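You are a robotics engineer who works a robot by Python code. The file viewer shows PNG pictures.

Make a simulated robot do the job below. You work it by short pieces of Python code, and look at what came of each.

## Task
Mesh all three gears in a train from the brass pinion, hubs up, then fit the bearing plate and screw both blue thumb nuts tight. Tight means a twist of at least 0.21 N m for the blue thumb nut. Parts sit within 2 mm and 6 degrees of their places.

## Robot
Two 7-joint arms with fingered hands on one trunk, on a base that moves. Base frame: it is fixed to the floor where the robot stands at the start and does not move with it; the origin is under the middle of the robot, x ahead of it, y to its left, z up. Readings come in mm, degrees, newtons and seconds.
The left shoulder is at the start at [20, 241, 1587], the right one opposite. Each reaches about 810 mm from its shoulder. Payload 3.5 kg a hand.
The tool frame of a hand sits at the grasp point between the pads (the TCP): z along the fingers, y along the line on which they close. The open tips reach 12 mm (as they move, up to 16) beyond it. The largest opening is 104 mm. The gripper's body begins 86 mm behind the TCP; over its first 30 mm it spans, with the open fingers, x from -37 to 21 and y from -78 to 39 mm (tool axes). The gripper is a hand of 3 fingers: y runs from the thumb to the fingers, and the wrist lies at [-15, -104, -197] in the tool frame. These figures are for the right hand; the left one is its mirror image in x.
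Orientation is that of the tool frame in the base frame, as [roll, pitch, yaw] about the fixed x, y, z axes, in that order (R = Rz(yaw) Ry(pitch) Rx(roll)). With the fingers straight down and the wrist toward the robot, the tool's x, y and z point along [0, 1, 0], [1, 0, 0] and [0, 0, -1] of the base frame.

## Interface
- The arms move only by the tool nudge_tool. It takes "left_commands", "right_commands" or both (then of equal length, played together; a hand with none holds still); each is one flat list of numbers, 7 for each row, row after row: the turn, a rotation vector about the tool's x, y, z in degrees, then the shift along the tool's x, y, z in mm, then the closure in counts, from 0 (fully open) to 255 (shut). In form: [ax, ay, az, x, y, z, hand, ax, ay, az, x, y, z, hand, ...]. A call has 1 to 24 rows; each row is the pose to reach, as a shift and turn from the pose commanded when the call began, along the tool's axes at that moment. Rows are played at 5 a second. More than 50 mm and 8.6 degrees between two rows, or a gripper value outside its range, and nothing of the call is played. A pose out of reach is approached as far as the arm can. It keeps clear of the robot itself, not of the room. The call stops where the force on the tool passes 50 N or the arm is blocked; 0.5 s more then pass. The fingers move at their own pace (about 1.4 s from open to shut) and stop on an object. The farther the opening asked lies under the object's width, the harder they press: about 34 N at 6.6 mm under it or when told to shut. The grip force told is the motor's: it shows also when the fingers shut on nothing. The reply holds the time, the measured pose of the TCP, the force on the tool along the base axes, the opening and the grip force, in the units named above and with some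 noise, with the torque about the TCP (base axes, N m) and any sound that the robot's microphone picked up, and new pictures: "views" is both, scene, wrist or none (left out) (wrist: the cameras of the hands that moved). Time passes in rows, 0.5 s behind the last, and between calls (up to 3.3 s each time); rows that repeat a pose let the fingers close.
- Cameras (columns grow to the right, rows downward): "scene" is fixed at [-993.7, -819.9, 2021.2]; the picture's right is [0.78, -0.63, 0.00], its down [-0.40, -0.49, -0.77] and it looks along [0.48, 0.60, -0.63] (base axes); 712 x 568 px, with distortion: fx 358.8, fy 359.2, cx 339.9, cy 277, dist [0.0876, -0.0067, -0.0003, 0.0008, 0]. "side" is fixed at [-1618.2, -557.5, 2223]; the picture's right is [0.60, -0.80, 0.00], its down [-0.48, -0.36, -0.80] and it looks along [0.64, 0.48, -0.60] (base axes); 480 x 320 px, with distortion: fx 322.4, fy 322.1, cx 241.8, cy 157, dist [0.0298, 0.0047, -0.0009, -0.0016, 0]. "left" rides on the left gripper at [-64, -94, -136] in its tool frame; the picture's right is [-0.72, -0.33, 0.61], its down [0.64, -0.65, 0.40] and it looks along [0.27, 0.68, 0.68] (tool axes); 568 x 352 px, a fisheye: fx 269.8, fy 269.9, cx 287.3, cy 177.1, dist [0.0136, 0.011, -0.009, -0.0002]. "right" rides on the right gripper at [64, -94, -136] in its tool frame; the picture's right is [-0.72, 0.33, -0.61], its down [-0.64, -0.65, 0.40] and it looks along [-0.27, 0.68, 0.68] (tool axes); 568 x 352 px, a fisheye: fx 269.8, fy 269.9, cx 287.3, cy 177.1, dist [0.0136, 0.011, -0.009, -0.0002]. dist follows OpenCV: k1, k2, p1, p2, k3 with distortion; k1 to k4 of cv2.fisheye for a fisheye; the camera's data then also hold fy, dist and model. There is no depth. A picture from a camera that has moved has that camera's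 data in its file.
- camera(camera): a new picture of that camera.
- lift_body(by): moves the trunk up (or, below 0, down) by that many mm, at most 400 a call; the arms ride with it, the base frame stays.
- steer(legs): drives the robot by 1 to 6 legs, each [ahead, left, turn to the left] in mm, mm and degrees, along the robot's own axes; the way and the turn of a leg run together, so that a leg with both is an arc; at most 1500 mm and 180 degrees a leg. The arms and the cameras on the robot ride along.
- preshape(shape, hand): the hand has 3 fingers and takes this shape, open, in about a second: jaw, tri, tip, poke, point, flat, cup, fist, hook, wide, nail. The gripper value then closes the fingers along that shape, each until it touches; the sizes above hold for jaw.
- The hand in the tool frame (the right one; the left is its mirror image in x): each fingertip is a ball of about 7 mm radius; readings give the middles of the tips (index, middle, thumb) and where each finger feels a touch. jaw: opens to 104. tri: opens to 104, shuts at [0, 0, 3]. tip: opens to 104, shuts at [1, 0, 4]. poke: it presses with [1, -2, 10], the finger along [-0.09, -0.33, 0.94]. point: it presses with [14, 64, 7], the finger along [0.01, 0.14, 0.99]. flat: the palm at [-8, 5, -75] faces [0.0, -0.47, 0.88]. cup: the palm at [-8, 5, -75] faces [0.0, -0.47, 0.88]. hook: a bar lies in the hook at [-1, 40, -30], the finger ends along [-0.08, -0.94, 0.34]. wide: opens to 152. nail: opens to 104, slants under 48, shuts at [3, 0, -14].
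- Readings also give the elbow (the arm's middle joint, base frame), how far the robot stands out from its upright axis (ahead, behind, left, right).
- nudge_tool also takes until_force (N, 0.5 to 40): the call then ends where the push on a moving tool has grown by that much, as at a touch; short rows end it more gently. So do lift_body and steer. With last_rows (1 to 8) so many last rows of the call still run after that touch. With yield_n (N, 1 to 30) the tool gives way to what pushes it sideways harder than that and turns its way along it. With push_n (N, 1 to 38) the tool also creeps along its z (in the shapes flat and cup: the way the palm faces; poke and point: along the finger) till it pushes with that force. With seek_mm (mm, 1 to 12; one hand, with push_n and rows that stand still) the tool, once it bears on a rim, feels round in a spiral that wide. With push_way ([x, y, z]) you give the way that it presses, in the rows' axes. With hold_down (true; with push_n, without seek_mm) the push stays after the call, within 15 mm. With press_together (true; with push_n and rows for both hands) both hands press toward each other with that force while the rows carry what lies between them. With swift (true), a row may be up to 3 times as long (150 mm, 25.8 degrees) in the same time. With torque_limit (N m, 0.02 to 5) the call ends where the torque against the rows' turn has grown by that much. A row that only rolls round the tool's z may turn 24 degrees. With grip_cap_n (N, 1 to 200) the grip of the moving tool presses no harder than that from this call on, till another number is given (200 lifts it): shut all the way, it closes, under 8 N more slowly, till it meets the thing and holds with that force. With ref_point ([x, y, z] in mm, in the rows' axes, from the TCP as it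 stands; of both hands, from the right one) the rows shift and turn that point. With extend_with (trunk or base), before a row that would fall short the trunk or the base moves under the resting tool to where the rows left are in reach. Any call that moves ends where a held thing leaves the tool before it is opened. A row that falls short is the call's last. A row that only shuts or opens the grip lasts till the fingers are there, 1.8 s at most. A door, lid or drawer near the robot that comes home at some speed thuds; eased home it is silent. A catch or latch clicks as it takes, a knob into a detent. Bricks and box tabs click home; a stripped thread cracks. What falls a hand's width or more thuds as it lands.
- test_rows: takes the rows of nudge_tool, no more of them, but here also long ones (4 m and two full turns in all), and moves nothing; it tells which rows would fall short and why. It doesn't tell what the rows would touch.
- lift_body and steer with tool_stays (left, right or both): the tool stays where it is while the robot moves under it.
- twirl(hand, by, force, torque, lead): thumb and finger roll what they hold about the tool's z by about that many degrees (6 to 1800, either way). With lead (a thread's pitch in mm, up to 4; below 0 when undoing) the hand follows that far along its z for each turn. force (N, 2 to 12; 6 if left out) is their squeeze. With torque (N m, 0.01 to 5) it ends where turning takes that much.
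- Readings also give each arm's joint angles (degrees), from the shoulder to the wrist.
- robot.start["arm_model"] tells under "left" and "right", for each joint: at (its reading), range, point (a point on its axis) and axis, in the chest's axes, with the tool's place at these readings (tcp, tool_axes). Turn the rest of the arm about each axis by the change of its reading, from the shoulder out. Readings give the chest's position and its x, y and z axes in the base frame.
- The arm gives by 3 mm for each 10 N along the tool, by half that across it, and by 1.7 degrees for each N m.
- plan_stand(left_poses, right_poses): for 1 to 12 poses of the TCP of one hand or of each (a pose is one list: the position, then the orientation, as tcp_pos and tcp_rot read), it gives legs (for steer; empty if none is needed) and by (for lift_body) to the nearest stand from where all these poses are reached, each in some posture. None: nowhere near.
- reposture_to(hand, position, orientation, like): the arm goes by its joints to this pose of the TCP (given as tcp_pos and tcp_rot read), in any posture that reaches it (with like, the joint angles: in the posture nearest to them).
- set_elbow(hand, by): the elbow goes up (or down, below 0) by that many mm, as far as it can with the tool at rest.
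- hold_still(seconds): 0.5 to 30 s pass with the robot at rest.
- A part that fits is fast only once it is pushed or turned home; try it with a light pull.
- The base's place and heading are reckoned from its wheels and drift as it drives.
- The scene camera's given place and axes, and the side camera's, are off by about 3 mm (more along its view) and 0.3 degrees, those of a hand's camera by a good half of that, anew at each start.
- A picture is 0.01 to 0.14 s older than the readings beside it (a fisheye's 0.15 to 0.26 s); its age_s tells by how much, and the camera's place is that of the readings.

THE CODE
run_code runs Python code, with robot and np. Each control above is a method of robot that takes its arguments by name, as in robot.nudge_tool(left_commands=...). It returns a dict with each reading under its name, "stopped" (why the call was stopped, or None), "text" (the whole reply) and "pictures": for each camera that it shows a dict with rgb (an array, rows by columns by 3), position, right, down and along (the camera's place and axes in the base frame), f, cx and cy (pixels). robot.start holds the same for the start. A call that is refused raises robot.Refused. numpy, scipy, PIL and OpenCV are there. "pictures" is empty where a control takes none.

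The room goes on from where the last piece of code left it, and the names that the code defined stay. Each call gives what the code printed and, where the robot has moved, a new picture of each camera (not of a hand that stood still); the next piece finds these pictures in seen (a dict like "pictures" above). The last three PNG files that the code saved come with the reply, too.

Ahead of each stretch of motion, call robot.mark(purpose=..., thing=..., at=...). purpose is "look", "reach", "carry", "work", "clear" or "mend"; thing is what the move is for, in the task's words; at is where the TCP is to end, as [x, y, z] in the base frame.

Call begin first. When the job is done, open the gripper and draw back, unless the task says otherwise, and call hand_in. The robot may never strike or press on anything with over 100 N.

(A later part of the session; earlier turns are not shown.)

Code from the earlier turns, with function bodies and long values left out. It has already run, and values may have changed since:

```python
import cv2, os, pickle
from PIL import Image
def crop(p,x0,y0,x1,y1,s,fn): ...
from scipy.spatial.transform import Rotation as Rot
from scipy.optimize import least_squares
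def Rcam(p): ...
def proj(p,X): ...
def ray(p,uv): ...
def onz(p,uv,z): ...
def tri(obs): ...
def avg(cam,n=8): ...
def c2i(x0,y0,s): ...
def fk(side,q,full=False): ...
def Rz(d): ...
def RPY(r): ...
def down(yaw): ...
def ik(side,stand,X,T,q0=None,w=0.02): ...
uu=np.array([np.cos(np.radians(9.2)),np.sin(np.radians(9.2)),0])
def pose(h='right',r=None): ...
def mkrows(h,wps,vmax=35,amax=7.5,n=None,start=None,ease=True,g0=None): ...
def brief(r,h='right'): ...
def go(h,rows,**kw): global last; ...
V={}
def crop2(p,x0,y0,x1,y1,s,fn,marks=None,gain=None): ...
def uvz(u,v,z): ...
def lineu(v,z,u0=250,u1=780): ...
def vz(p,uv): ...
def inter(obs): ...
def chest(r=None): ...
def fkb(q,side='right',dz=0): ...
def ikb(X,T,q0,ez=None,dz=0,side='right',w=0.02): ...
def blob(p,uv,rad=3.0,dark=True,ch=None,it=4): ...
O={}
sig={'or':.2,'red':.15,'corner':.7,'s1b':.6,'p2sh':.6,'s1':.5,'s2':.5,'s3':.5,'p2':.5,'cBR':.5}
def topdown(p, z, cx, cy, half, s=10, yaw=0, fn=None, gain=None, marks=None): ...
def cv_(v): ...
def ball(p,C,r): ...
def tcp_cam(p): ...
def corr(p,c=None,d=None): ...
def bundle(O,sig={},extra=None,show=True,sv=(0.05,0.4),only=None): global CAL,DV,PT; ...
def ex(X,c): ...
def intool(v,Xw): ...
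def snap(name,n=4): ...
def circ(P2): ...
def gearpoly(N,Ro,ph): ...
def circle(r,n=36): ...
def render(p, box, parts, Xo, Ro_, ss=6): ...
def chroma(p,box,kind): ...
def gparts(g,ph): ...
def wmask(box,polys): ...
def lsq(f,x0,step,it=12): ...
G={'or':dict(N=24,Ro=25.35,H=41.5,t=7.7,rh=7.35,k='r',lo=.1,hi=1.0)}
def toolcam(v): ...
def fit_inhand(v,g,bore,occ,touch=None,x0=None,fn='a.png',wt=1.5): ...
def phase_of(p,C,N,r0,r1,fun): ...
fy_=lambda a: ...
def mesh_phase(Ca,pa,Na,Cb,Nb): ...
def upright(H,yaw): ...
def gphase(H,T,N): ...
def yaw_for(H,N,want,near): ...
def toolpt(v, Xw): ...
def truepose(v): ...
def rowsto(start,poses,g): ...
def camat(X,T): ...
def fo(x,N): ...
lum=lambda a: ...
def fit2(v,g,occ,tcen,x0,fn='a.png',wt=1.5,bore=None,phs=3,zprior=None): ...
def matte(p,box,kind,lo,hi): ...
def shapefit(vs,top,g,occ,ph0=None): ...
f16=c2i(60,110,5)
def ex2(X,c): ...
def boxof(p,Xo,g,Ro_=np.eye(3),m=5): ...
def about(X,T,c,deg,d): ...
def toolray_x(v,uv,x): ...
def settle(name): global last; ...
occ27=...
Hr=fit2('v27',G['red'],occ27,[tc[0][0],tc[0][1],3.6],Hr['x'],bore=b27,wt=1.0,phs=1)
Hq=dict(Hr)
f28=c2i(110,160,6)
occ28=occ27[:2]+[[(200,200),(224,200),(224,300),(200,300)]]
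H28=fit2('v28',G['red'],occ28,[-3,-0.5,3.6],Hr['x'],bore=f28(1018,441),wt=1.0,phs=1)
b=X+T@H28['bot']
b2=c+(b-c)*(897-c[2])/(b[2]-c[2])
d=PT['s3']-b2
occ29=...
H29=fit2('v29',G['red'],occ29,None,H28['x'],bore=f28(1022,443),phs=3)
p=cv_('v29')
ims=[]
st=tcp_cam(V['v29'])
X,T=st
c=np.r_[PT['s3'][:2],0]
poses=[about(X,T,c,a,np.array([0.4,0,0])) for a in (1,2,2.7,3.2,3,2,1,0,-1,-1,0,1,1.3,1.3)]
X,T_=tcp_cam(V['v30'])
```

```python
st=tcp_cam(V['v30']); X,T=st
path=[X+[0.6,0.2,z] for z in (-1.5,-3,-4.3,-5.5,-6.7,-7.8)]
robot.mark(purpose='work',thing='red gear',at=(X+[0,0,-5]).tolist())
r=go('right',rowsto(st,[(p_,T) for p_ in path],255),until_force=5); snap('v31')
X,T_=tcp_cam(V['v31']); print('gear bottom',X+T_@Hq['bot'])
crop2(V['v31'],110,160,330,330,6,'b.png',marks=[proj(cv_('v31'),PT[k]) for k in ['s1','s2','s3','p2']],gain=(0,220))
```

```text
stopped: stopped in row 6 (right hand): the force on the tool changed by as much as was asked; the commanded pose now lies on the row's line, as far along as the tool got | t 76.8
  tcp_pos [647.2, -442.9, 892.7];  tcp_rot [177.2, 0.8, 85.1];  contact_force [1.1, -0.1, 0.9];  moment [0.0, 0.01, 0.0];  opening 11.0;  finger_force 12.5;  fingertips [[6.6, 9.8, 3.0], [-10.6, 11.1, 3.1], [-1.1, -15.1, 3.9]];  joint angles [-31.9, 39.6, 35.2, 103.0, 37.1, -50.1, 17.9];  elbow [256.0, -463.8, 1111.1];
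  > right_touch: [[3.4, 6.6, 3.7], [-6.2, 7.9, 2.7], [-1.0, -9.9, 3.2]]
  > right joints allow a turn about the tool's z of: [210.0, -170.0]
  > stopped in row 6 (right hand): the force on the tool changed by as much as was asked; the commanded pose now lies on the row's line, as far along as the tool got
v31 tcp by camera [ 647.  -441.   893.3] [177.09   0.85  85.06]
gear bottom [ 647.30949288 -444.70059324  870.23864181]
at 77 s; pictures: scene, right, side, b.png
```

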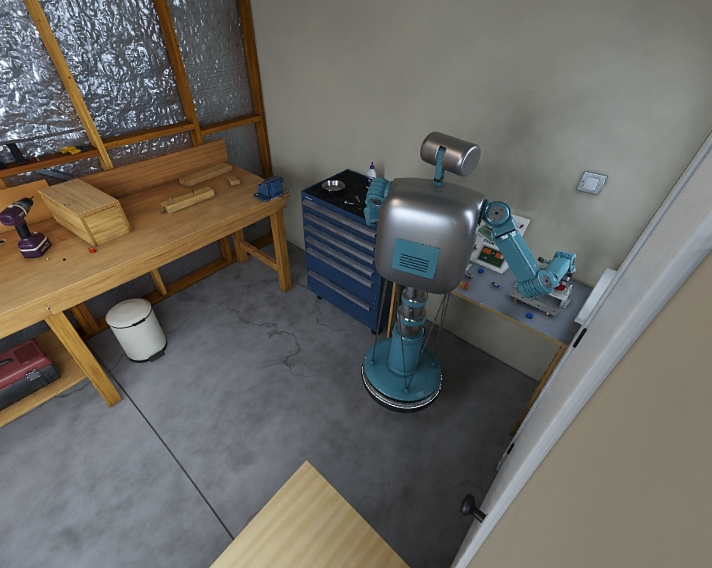

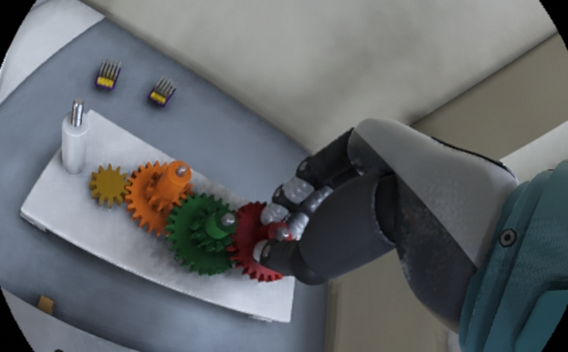

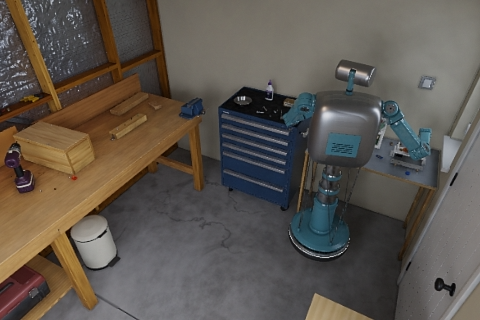

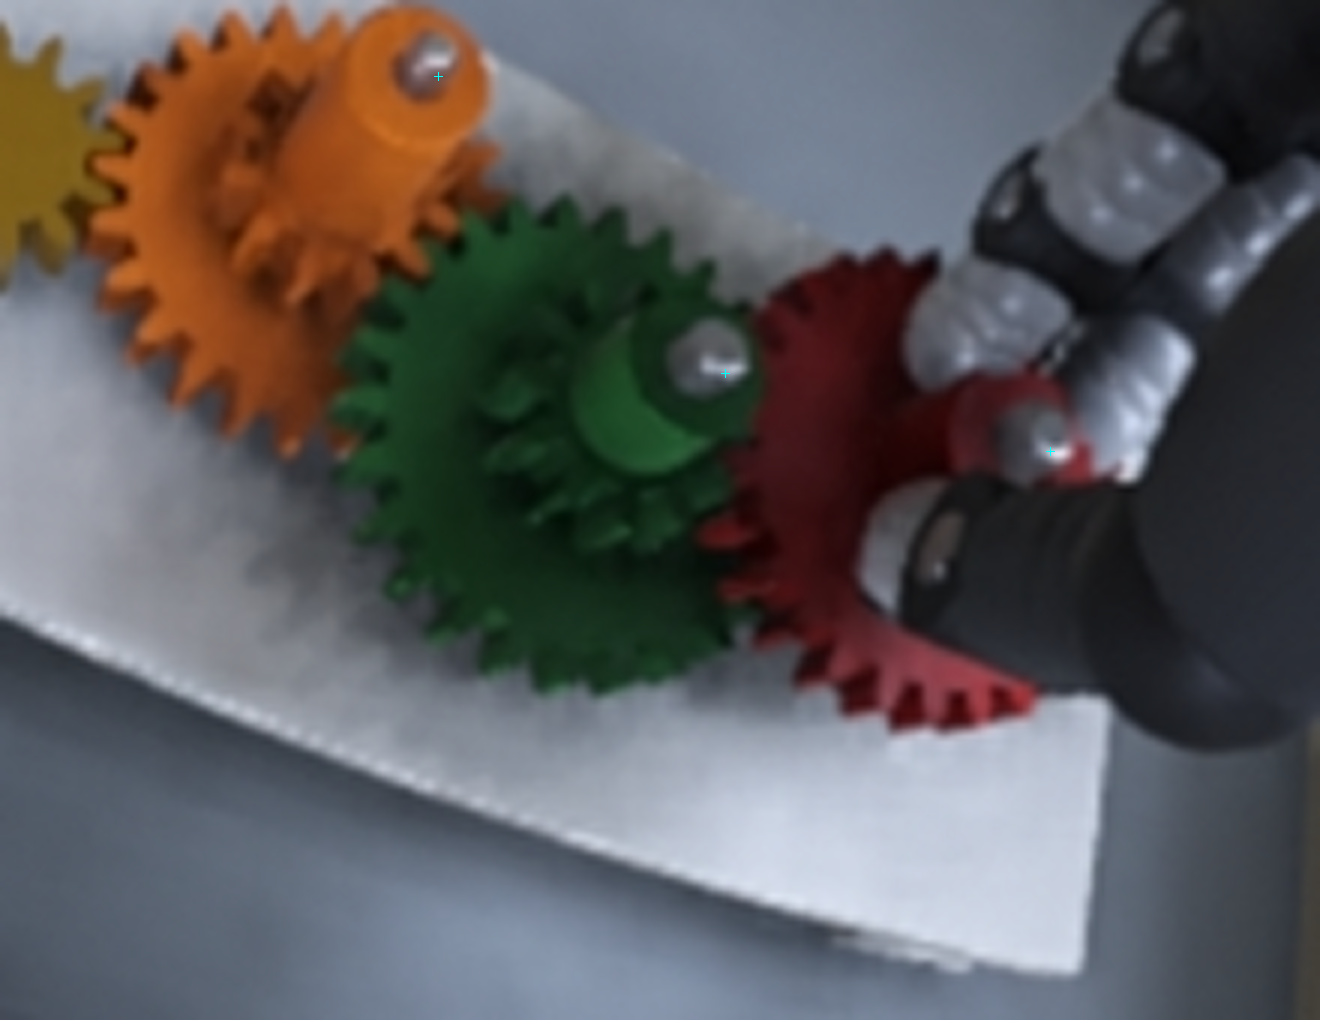

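```python
p=cv_('v16'); zt=np.mean([PT[k][2] for k in ('h1','h2','h3','h4')])
HT=np.array([PT['h1'],PT['h2'],PT['h3'],PT['h4'],onz(p,O['h5']['v16'],zt)]); print(np.round(HT,1))
cs=onz(p,[f16(96,541),f16(986,1038),f16(935,1209),f16(-12,735)],zt); print('corners',np.round(cs,1))
GB=np.array([PT[k] for k in ('p2','s3','s2','s1','p1')])
def rigid2(A,B):
    a,b=A[:,:2]-A[:,:2].mean(0),B[:,:2]-B[:,:2].mean(0); th=np.arctan2((a[:,0]*b[:,1]-a[:,1]*b[:,0]).sum(),(a*b).sum())
    R=Rz(np.degrees(th))[:2,:2]; return np.degrees(th),np.round(a@R.T-b,2)
print(rigid2(HT,GB))
PC=(HT[0]+HT[4])/2; ex_=(HT[0]-HT[4])/np.linalg.norm(HT[0]-HT[4]); ey_=np.cross([0,0,1.],ex_); print('centre',PC,'dir',np.degrees(np.arctan2(ex_[1],ex_[0])),np.linalg.norm(HT[0]-HT[4]),np.linalg.norm(GB[0]-GB[4]))
print('holes',np.round(np.c_[(HT-PC)@ex_,(HT-PC)@ey_],1),'corners',np.round(np.c_[(cs-PC)@ex_,(cs-PC)@ey_],1))
print('deck front u',PT['cFR']@uu,PT['cFR'])
topdown(p,zt,PC[0],PC[1],115,5,yaw=9.2,fn='a.png')
st=tcp_cam(V['v31']); X,T=st
Tp=down(np.degrees(np.arctan2(ex_[1],ex_[0]))-180)
def seq(ws,start):
    rows=[]
    for X_,T_,g_ in ws: rows+=rowsto(start,[(X_,T_)],g_)
    return rows
ws=[(X+[0,0,45],down(80),150),([600,-430,945],down(30),120),([555,-418,930],down(-30),100),(PC+[0,0,70],Tp,80),(PC+[0,0,2],Tp,80),(PC+[0,0,110],Tp,80),([560,-410,940],down(-20),80),([600,-402,940],down(40),80),([637,-399,935],down(99),80),([637,-399,898],down(99),80)]
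print(robot.test_rows(right_commands=seq(ws,st))['text'])
crop2(V['v9'],20,300,130,352,10,'b.png');crop2(V['v14'],350,250,450,352,10,'c.png')
```

```text
[[ 508.7 -323.8  819.2]
 [ 514.2 -365.1  819.3]
 [ 528.2 -401.6  819.3]
 [ 519.7 -439.   819.3]
 [ 537.  -501.4  819.3]]
corners [[ 528.9 -306.9  819.3]
 [ 560.9 -512.4  819.3]
 [ 521.2 -519.2  819.3]
 [ 488.1 -315.3  819.3]]
(np.float64(-179.86940814758844), array([[-0.26,  0.97],
       [-0.17,  0.39],
       [ 0.22, -0.1 ],
       [ 0.31, -0.46],
       [-0.1 , -0.8 ]]))
centre [ 522.82985895 -412.61031745  819.23037839] dir 99.03974203043111 179.80782846498582 181.58878863574378
holes [[ 89.9  -0. ]
 [ 48.2   1.1]
 [ 10.   -7. ]
 [-25.6   7.2]
 [-89.9  -0. ]] corners [[ 103.5  -22.6]
 [-104.5  -21.9]
 [-105.    18.4]
 [ 101.6   19. ]]
deck front u 520.723314076082 [ 609.69956774 -507.45957802  847.03929388]
every row is in reach
right fingertips at the last pose, as now bent (base frame): [[644.0, -393.0, 894.0], [649.0, -409.0, 894.0], [621.0, -404.0, 894.0]]
at 77 s; pictures: scene, side, a.png, b.png, c.png
```

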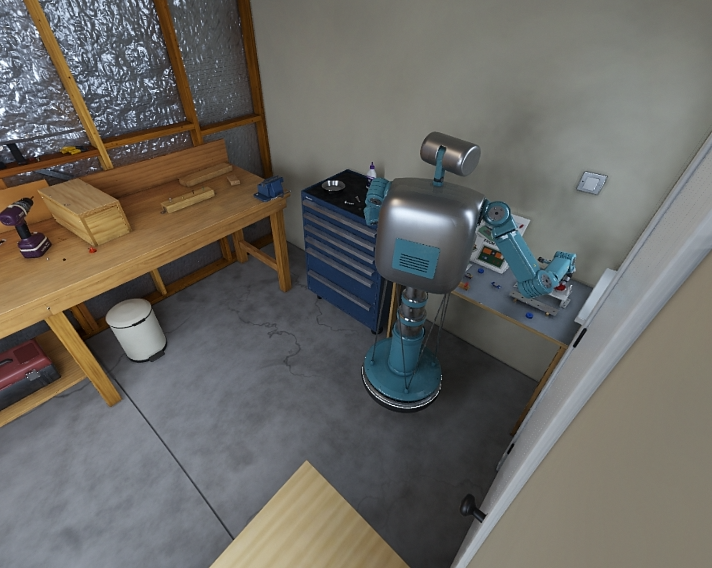

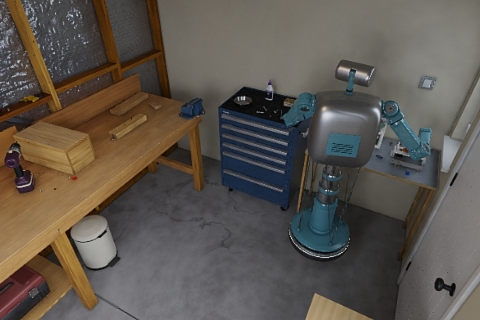

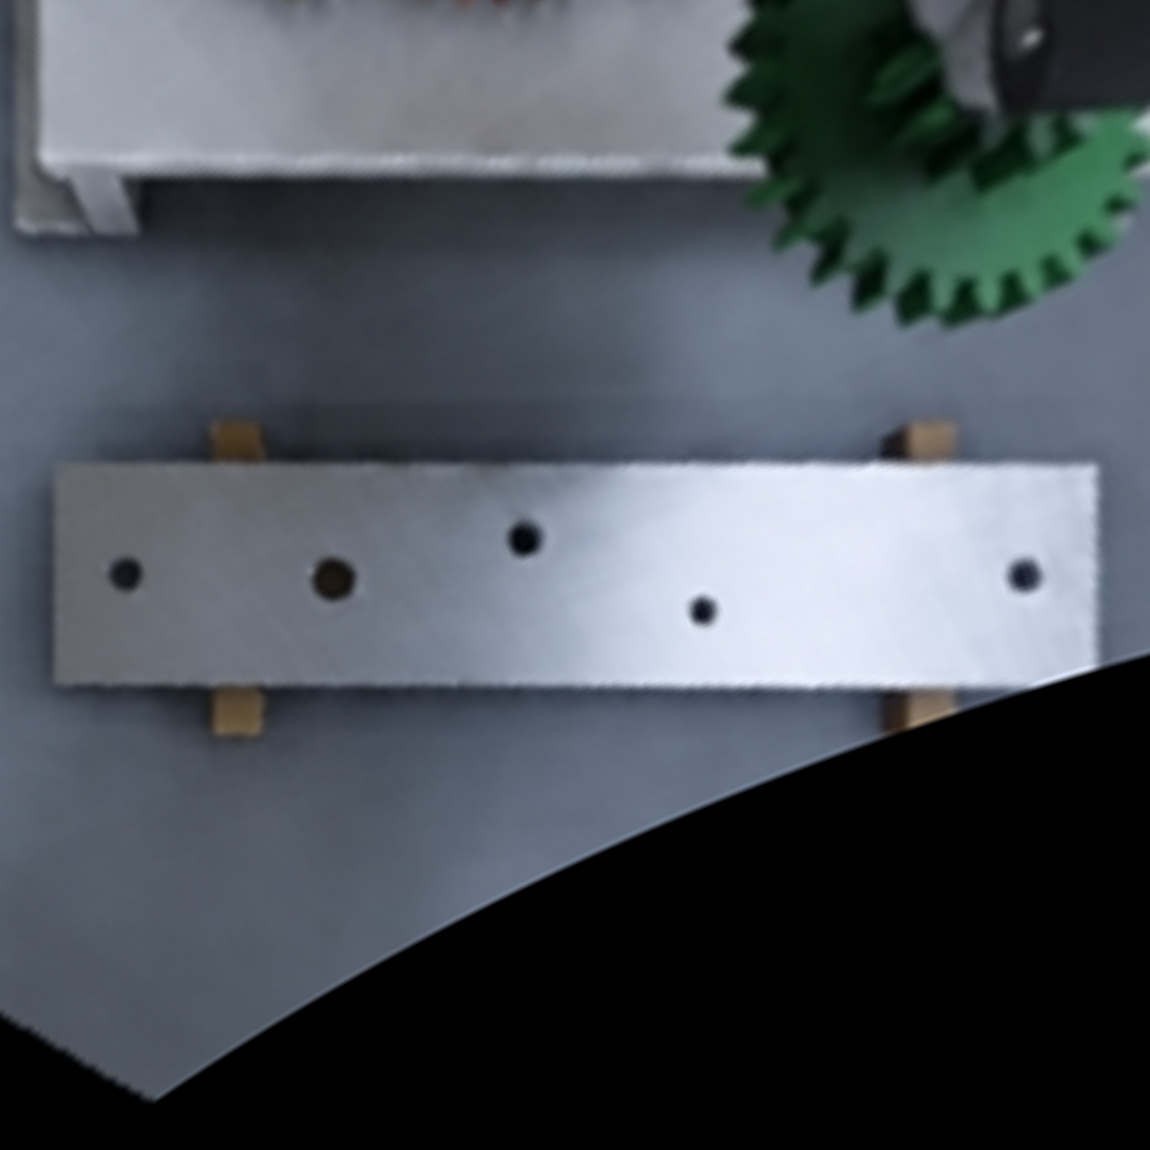

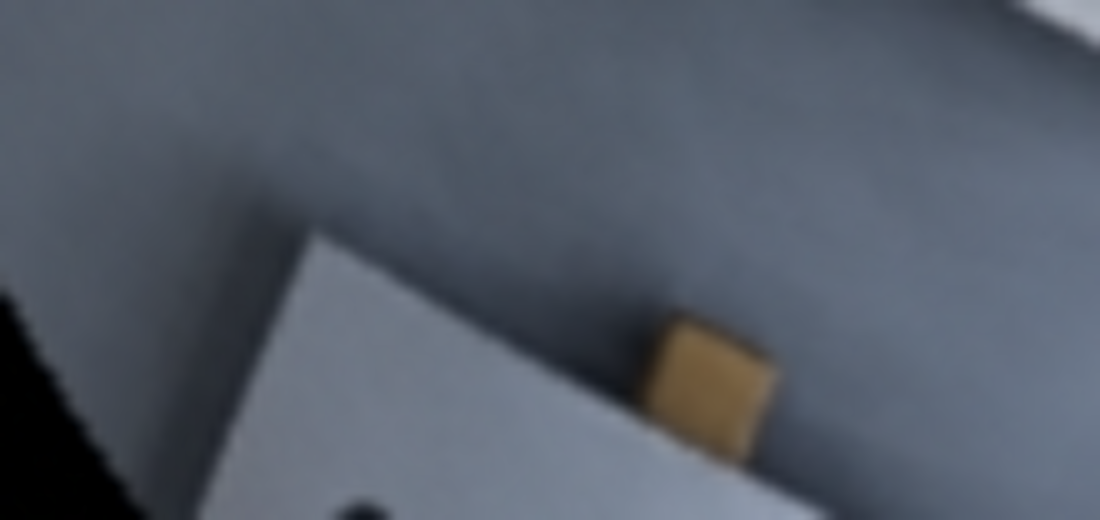

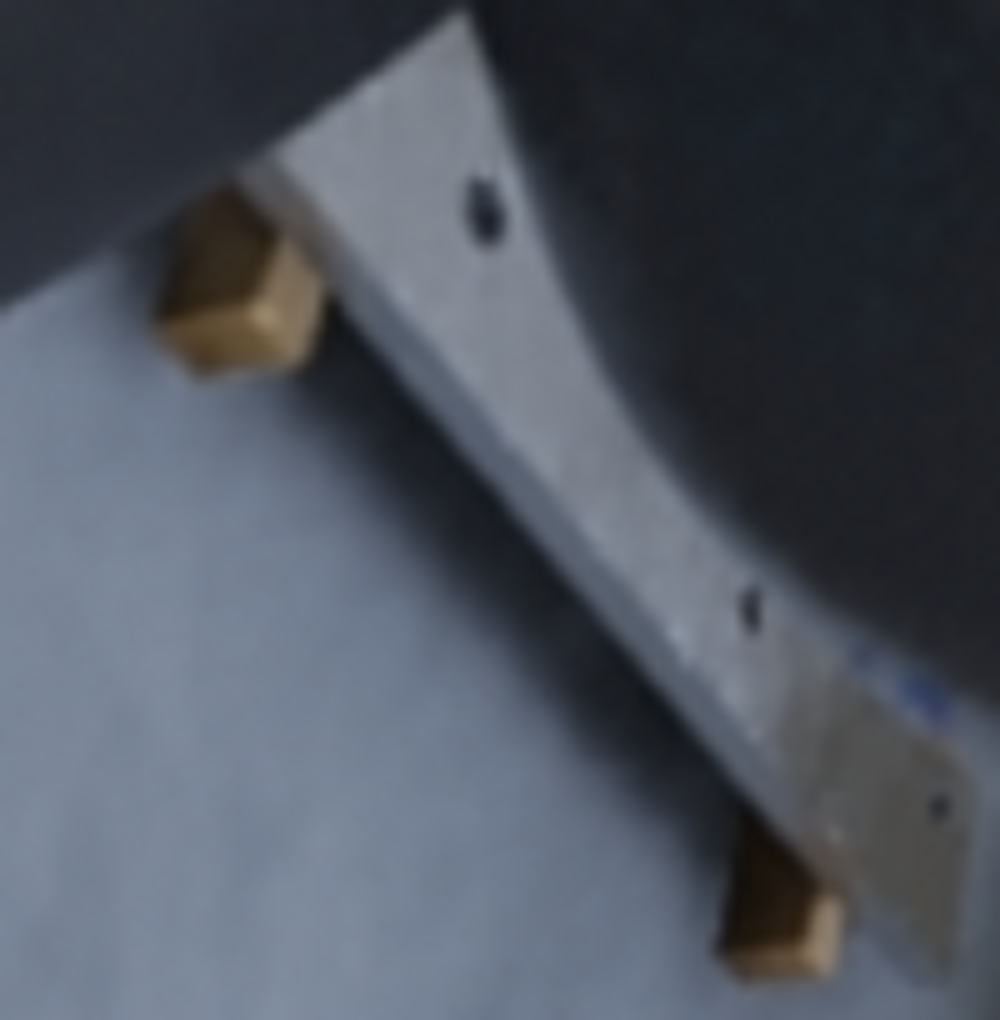

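```python
g14=c2i(350,250,10); p=cv_('v14')
for a,b in (((283,160),(243,183)),((600,560),(575,590))):
    A=onz(p,g14(*a),819.3); d=ray(p,g14(*b)); s=((A-p['position'])@ey_)/(d@ey_); print('edge',(A-PC)@ey_,'bottom z',(p['position']+d*s)[2])
st=tcp_cam(V['v31']); X,T=st
robot.mark(purpose='clear',thing='red gear',at=[640,-440,940])
rows=[0,0,0,0,0,0,160.]+mkrows('right',[(X+[0,0,32],down(85),150),([641,-440,941],down(79),140)],vmax=24,start=st,g0=160)
r=go('right',rows); snap('v32')
crop2(V['v32'],60,140,330,340,5,'a.png',gain=(0,220))
rows=mkrows('right',[([590,-428,946],down(20),110),([545,-417,925],down(-40),85),(PC+[0,0,48],Tp,75)],vmax=35,amax=7.8,start=tcp_cam(V['v32']),g0=140)
t=robot.test_rows(right_commands=rows)['text']; print(len(rows)//7,t, np.abs(np.diff(np.array(rows).reshape(-1,7)[:,2])).max())
if not r['stopped'] and 'every row' in t and len(rows)<=168:
    robot.mark(purpose='reach',thing='bearing plate',at=(PC+[0,0,48]).tolist())
    r=go('right',rows); settle('v33')
    crop2(V['v33'],100,100,420,352,4,'b.png',marks=[proj(cv_('v33'),h) for h in HT])
```

```text
edge 23.31252742161219 bottom z 813.4059320460501
edge 24.300007315614117 bottom z 813.7259405025064
stopped: None | t 79.5
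  tcp_pos [639.4, -443.2, 942.5];  tcp_rot [179.6, 0.1, 79.0];  contact_force [0.3, 0.8, 0.2];  moment [-0.04, -0.01, -0.02];  opening 46.4;  finger_force 0.1;  fingertips [[5.9, 29.4, 4.1], [-11.1, 30.6, 4.7], [-0.3, -30.8, 3.0]];  joint angles [-33.2, 41.4, 41.3, 110.9, 37.2, -62.9, 26.1];  elbow [259.7, -474.2, 1121.6];
  > right joints allow a turn about the tool's z of: [80.0, -190.0]
v32 tcp by camera [ 640.6 -442.2  941.2] [179.59   0.27  78.95]
23 every row is in reach
right fingertips at the last pose, as now bent (base frame): [[493.0, -423.0, 863.0], [489.0, -406.0, 863.0], [552.0, -407.0, 864.0]] 7.507429452774012
stopped: None | t 84.5
  tcp_pos [521.3, -410.9, 866.2];  tcp_rot [-179.9, 0.3, -81.0];  contact_force [-0.7, 0.7, -0.7];  moment [0.0, -0.01, 0.0];  opening 71.3;  finger_force 0.1;  fingertips [[5.4, 43.1, 3.7], [-10.6, 43.7, 4.0], [0.1, -44.2, 2.4]];  joint angles [37.8, -1.3, 75.2, 88.1, -67.5, -112.7, 111.8];  elbow [432.4, -176.5, 1060.9];
  > right joints allow a turn about the tool's z of: [100.0, -40.0]
stopped: None | t 85.0
  tcp_pos [521.2, -411.1, 866.5];  tcp_rot [-180.0, 0.2, -80.7];  contact_force [-0.4, 0.4, -0.3];  moment [0.05, -0.01, 0.02];  opening 71.3;  finger_force 0.1;  fingertips [[5.4, 43.1, 3.7], [-10.6, 43.7, 4.0], [0.1, -44.2, 2.4]];  joint angles [37.7, -1.3, 75.1, 88.2, -67.5, -112.8, 111.7];  elbow [432.4, -176.5, 1060.9];
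  > left_mean force: [-0.01, -0.49, -0.1]
  > right_mean force: [0.12, -0.02, -0.24]
v33 tcp by camera [ 522.1 -414.6  866.3] [179.91   0.29 -80.81]
at 85 s; pictures: scene, right, side, a.png, b.png
```

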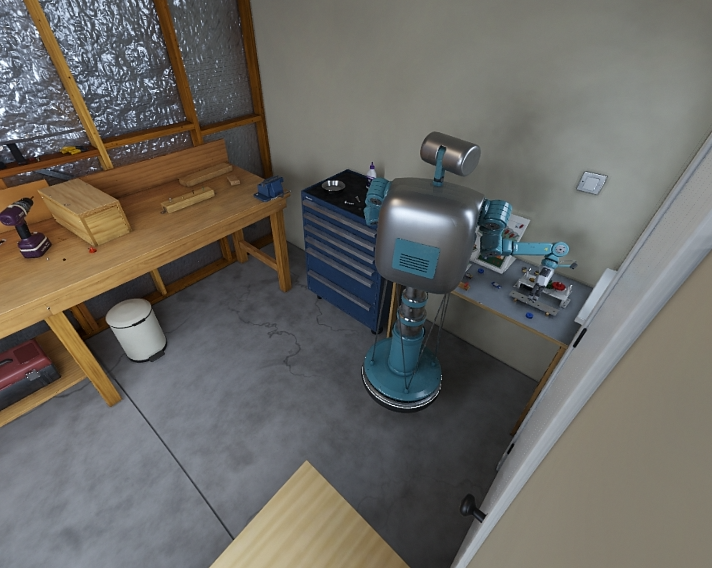

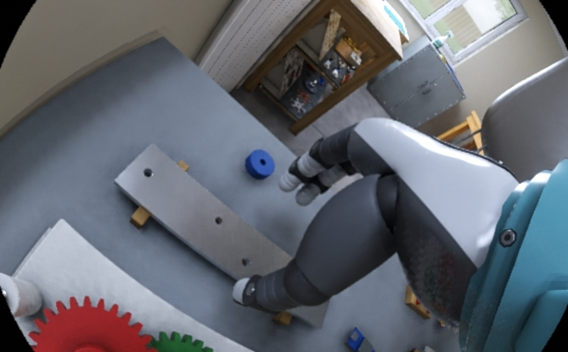

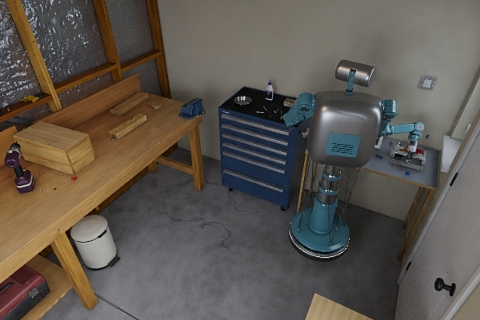

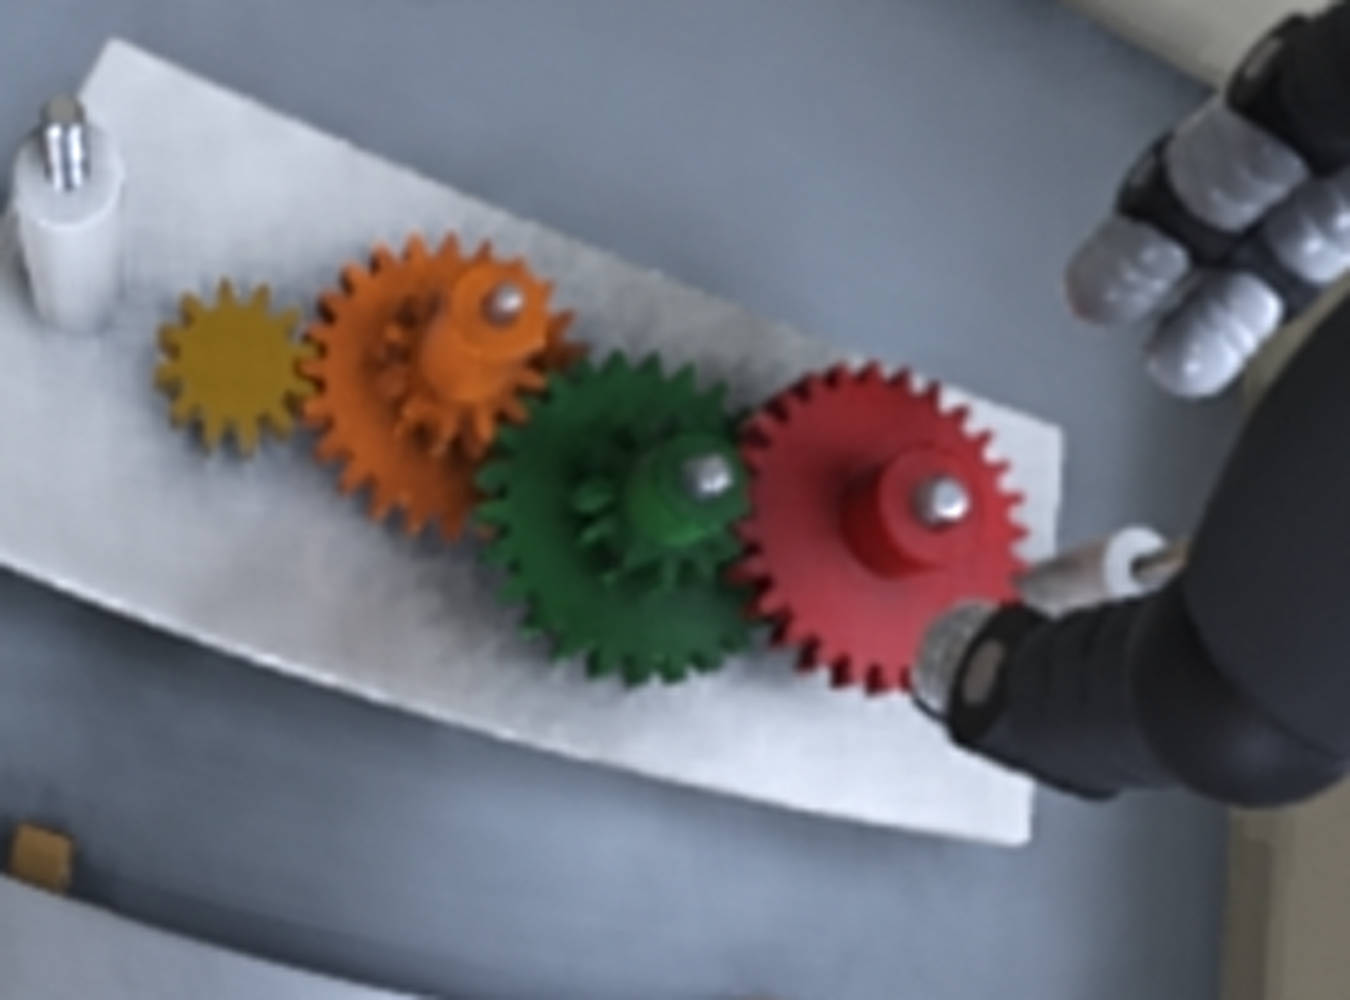

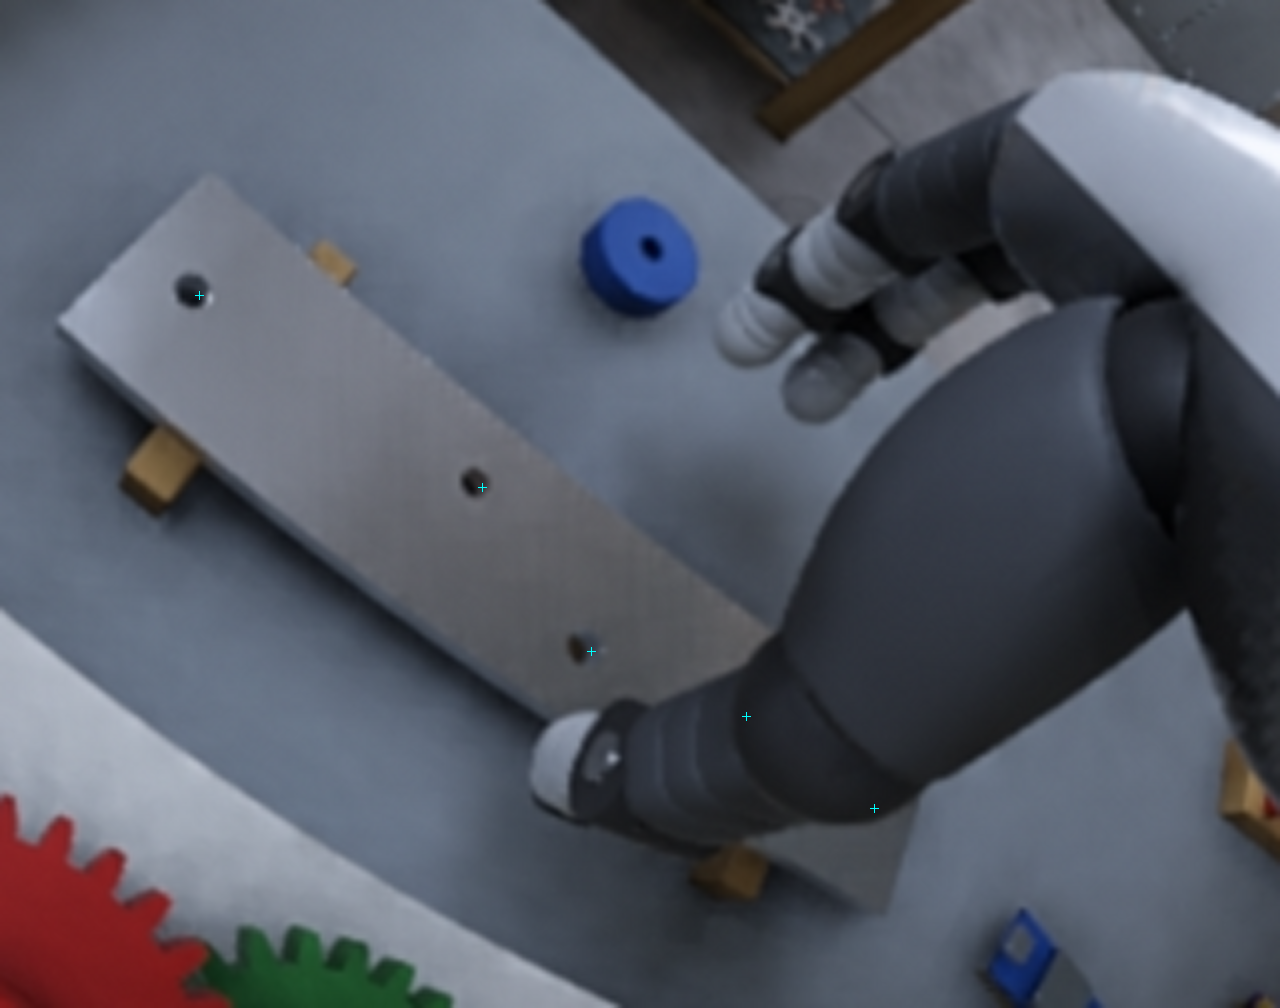

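```python
f33=c2i(100,100,4); f32=c2i(60,140,5)
crop2(V['v33'],105,135,265,285,9,'a.png',gain=(30,190))
crop2(V['v33'],255,290,345,340,12,'b.png',gain=(30,190))
```

```text
at 85 s; pictures: a.png, b.png
```

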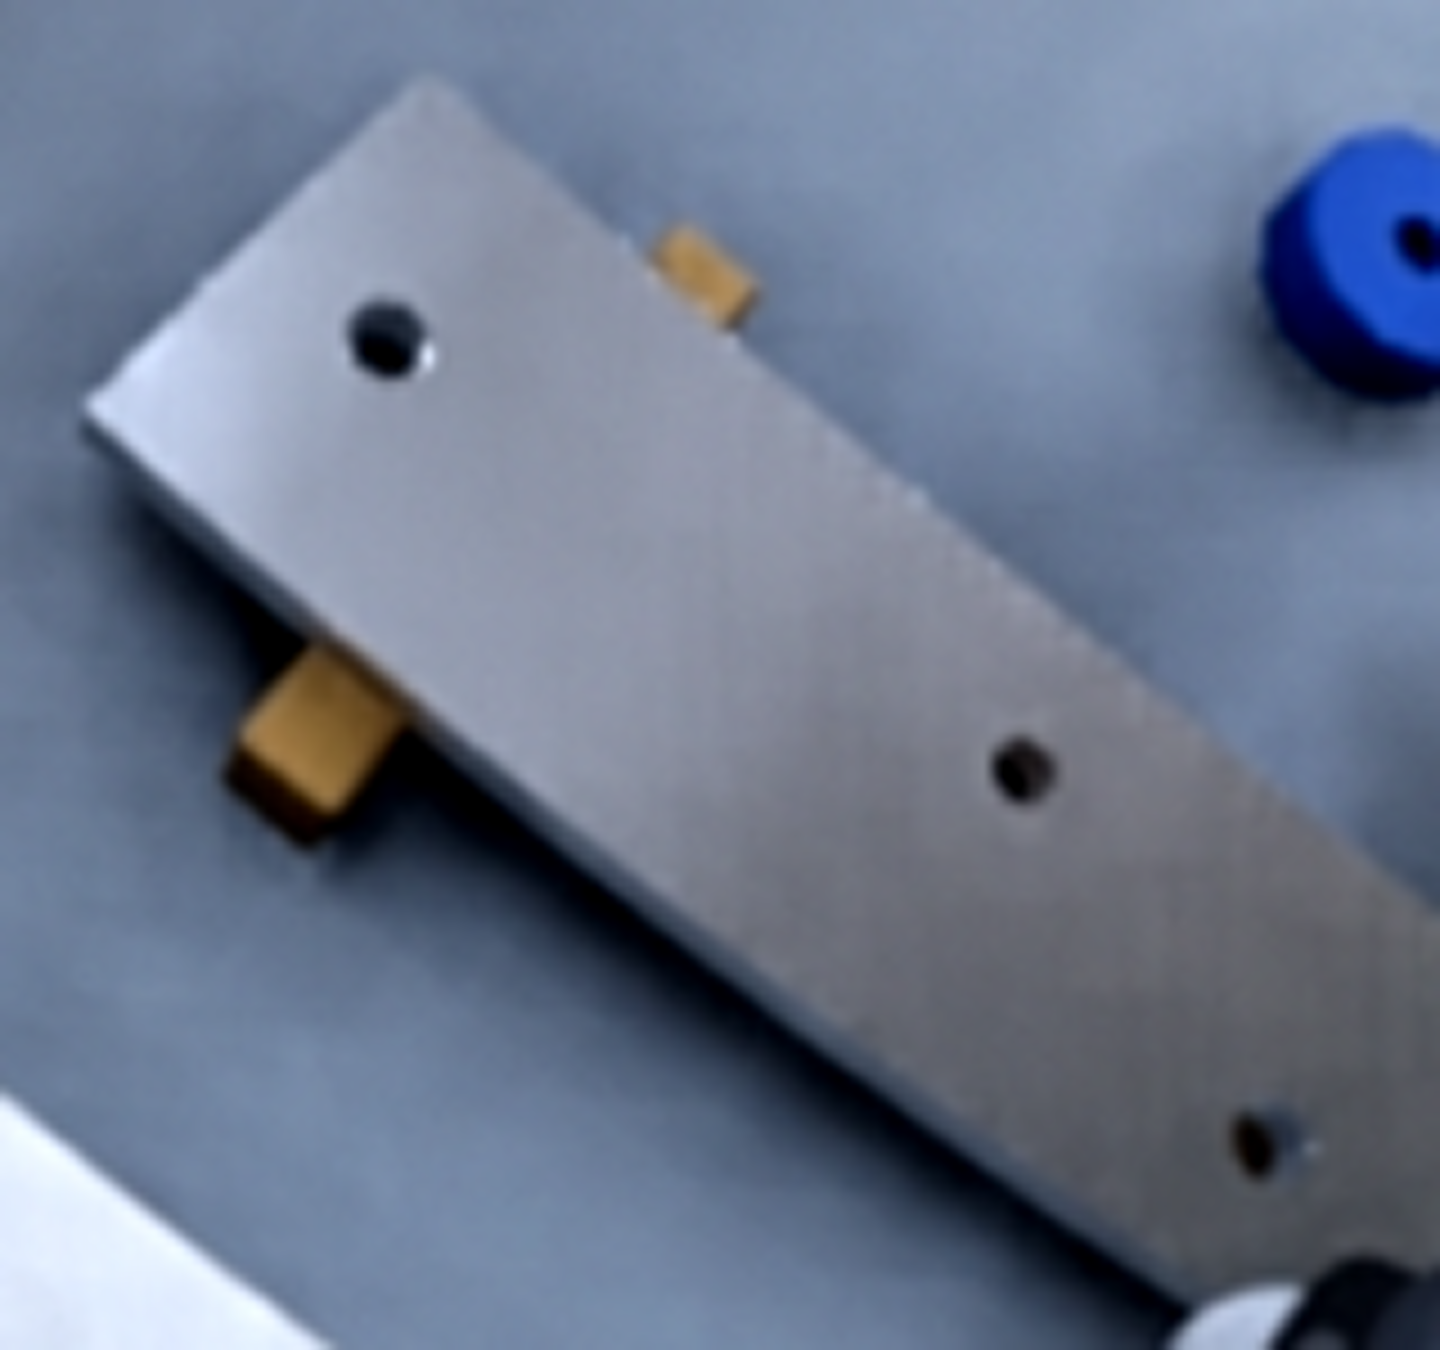

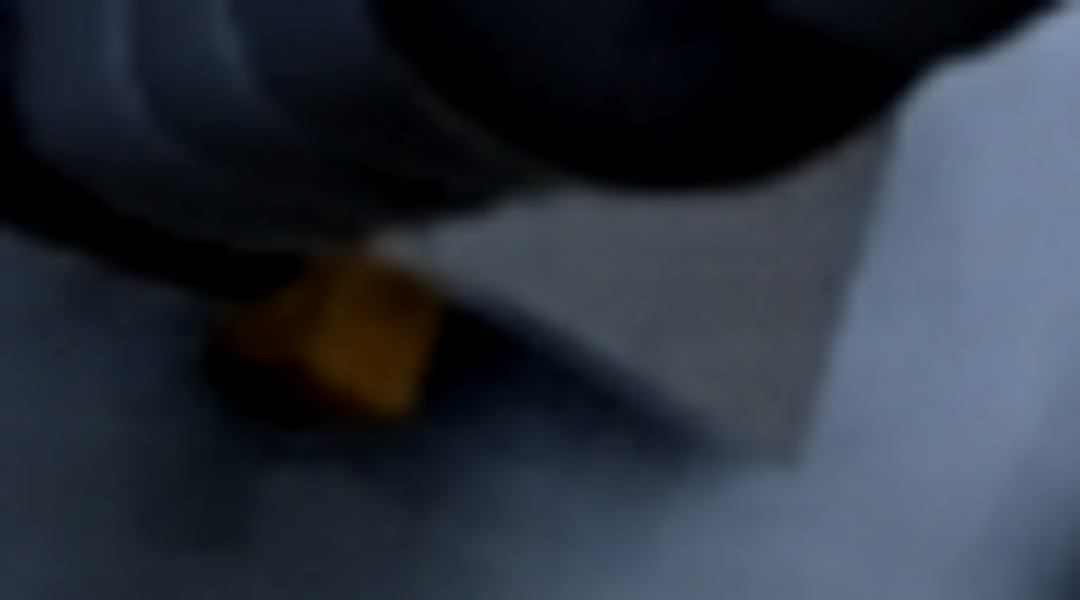

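```python
pa=c2i(105,135,9); pb=c2i(255,290,12)
PM={'h1':(-90.4,0),'h2':(-48.5,1.0),'h3':(-10.2,-7.1),'h4':(25.7,7.3),'h5':(90.4,0),'cpp':(104.6,22.3),'cpm':(104.6,-22.3),'cmm':(-104.6,-22.3),'cmp':(-104.6,22.3)}
def tcam(v):
    X,T=tcp_cam(V[v]); p=corr(V[v]); q=dict(p); q['position']=T.T@(p['position']-X); q['right'],q['down'],q['along']=Rcam(p)@T; return q
def platefit(v,obs,x0=(0,0,5,0,0,0),pri=None,edges=None):
    p=tcam(v); ks=list(obs); M=np.array([[*PM[k],0] for k in ks]); uv=np.array([obs[k] for k in ks])
    def f(x):
        R=Rot.from_rotvec(np.radians(x[3:])).as_matrix(); e=((proj(p,M@R.T+x[:3])-uv)/0.35).ravel()
        if edges:
            for (yy,zz),pts_ in edges:
                d=np.atleast_2d(ray(p,pts_))@R; o=R.T@(p['position']-x[:3]); s=(zz-o[2])/d[:,2]; e=np.r_[e,(o[1]+d[:,1]*s-yy)/0.4]
        return np.r_[e,pri(x)] if pri else e
    r=least_squares(f,np.array(x0,float)); sd_=np.sqrt(np.diag(np.linalg.inv(r.jac.T@r.jac)))
    print(v,'plate in tool',np.round(r.x,2),'sd',np.round(sd_,2),'res px',np.round(r.fun[:2*len(ks)]*.35,1))
    return r.x[:3],Rot.from_rotvec(np.radians(r.x[3:])).as_matrix()
ob33={'h5':pa(389,340),'h4':pa(1024,770),'h3':pa(1270,1142),'cpp':pa(428,68),'cpm':pa(80,408),'cmm':pb(800,460)}
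c33,R33=platefit('v33',ob33,(0,0,47,0,0,0))
c33,R33=platefit('v33',ob33,(0,0,47,0,0,0),pri=lambda x:np.r_[x[3:5]/.4])
X,T=tcp_cam(V['v33']); print('plate centre',X+T@c33, 'TCP-reading based',pose()[0]+T@c33)
nb=blob(V['v33'],f33(651,247),4.5,ch=2); print('nutB',onz(cv_('v33'),nb,811.5),nb)
```

```text
v33 plate in tool [-0.25 -0.49 47.98  0.18  0.12 -0.07] sd [0.16 0.21 0.35 1.07 0.4  0.18] res px [-0.3 -0.  -0.   0.   0.3 -0.2 -0.1 -0.   0.3  0.1 -0.1  0.2]
v33 plate in tool [-2.300e-01 -4.800e-01  4.798e+01  1.000e-02  5.000e-02 -5.000e-02] sd [0.14 0.21 0.34 0.37 0.24 0.14] res px [-0.3 -0.  -0.  -0.   0.3 -0.2 -0.1 -0.   0.3  0.1 -0.1  0.2]
plate centre [ 522.45081136 -414.06815191  818.31156473] TCP-reading based [ 521.51833673 -410.5669447   818.51783581]
nutB [ 434.15611016 -447.59264231  811.5       ] (np.float64(262.31), np.float64(161.58))
at 85 s; pictures: none, as the robot has not moved
```

```python
d=np.array([1.0,-0.4,48.3]); rows=[]
for s,g_ in ((.15,80),(.42,88),(.7,95),(.9,100),(.98,100),(1,100)): rows+=[0,0,0,*(d*s).tolist(),g_]
t=robot.test_rows(right_commands=rows)['text']; print(t)
if 'every row' in t:
    robot.mark(purpose='reach',thing='bearing plate',at=(pose()[0]+T@d).tolist())
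    r=go('right',rows); settle('v34')
    crop2(V['v34'],100,90,380,352,5,'a.png',gain=(20,200))
```

```text
every row is in reach
right fingertips at the last pose, as now bent (base frame): [[481.0, -425.0, 814.0], [477.0, -409.0, 815.0], [566.0, -406.0, 815.0]]
stopped: None | t 86.5
  tcp_pos [522.0, -413.1, 819.2];  tcp_rot [179.9, 0.2, -80.7];  contact_force [0.7, 0.1, -0.3];  moment [-0.01, -0.05, -0.01];  opening 61.7;  finger_force 0.1;  fingertips [[6.2, 38.2, 3.7], [-10.8, 38.9, 4.1], [0.2, -39.2, 2.6]];  joint angles [41.8, -1.0, 85.3, 78.8, -71.2, -100.9, 116.2];  elbow [443.6, -170.2, 1071.6];
  > right joints allow a turn about the tool's z of: [90.0, -40.0]
stopped: None | t 87.0
  tcp_pos [521.9, -413.4, 819.3];  tcp_rot [179.9, 0.2, -80.7];  contact_force [0.3, 0.4, 0.1];  moment [0.01, 0.0, 0.0];  opening 61.7;  finger_force 0.1;  fingertips [[6.2, 38.2, 3.7], [-10.8, 38.9, 4.1], [0.2, -39.2, 2.6]];  joint angles [41.7, -1.0, 85.2, 78.9, -71.2, -100.9, 116.1];  elbow [443.6, -170.2, 1071.6];
  > left_mean force: [-0.12, 0.23, 0.2]
  > right_mean force: [-0.07, -0.04, -0.15]
v34 tcp by camera [ 523.  -415.3  818.2] [179.98   0.38 -80.75]
at 87 s; pictures: scene, right, side, a.png
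```

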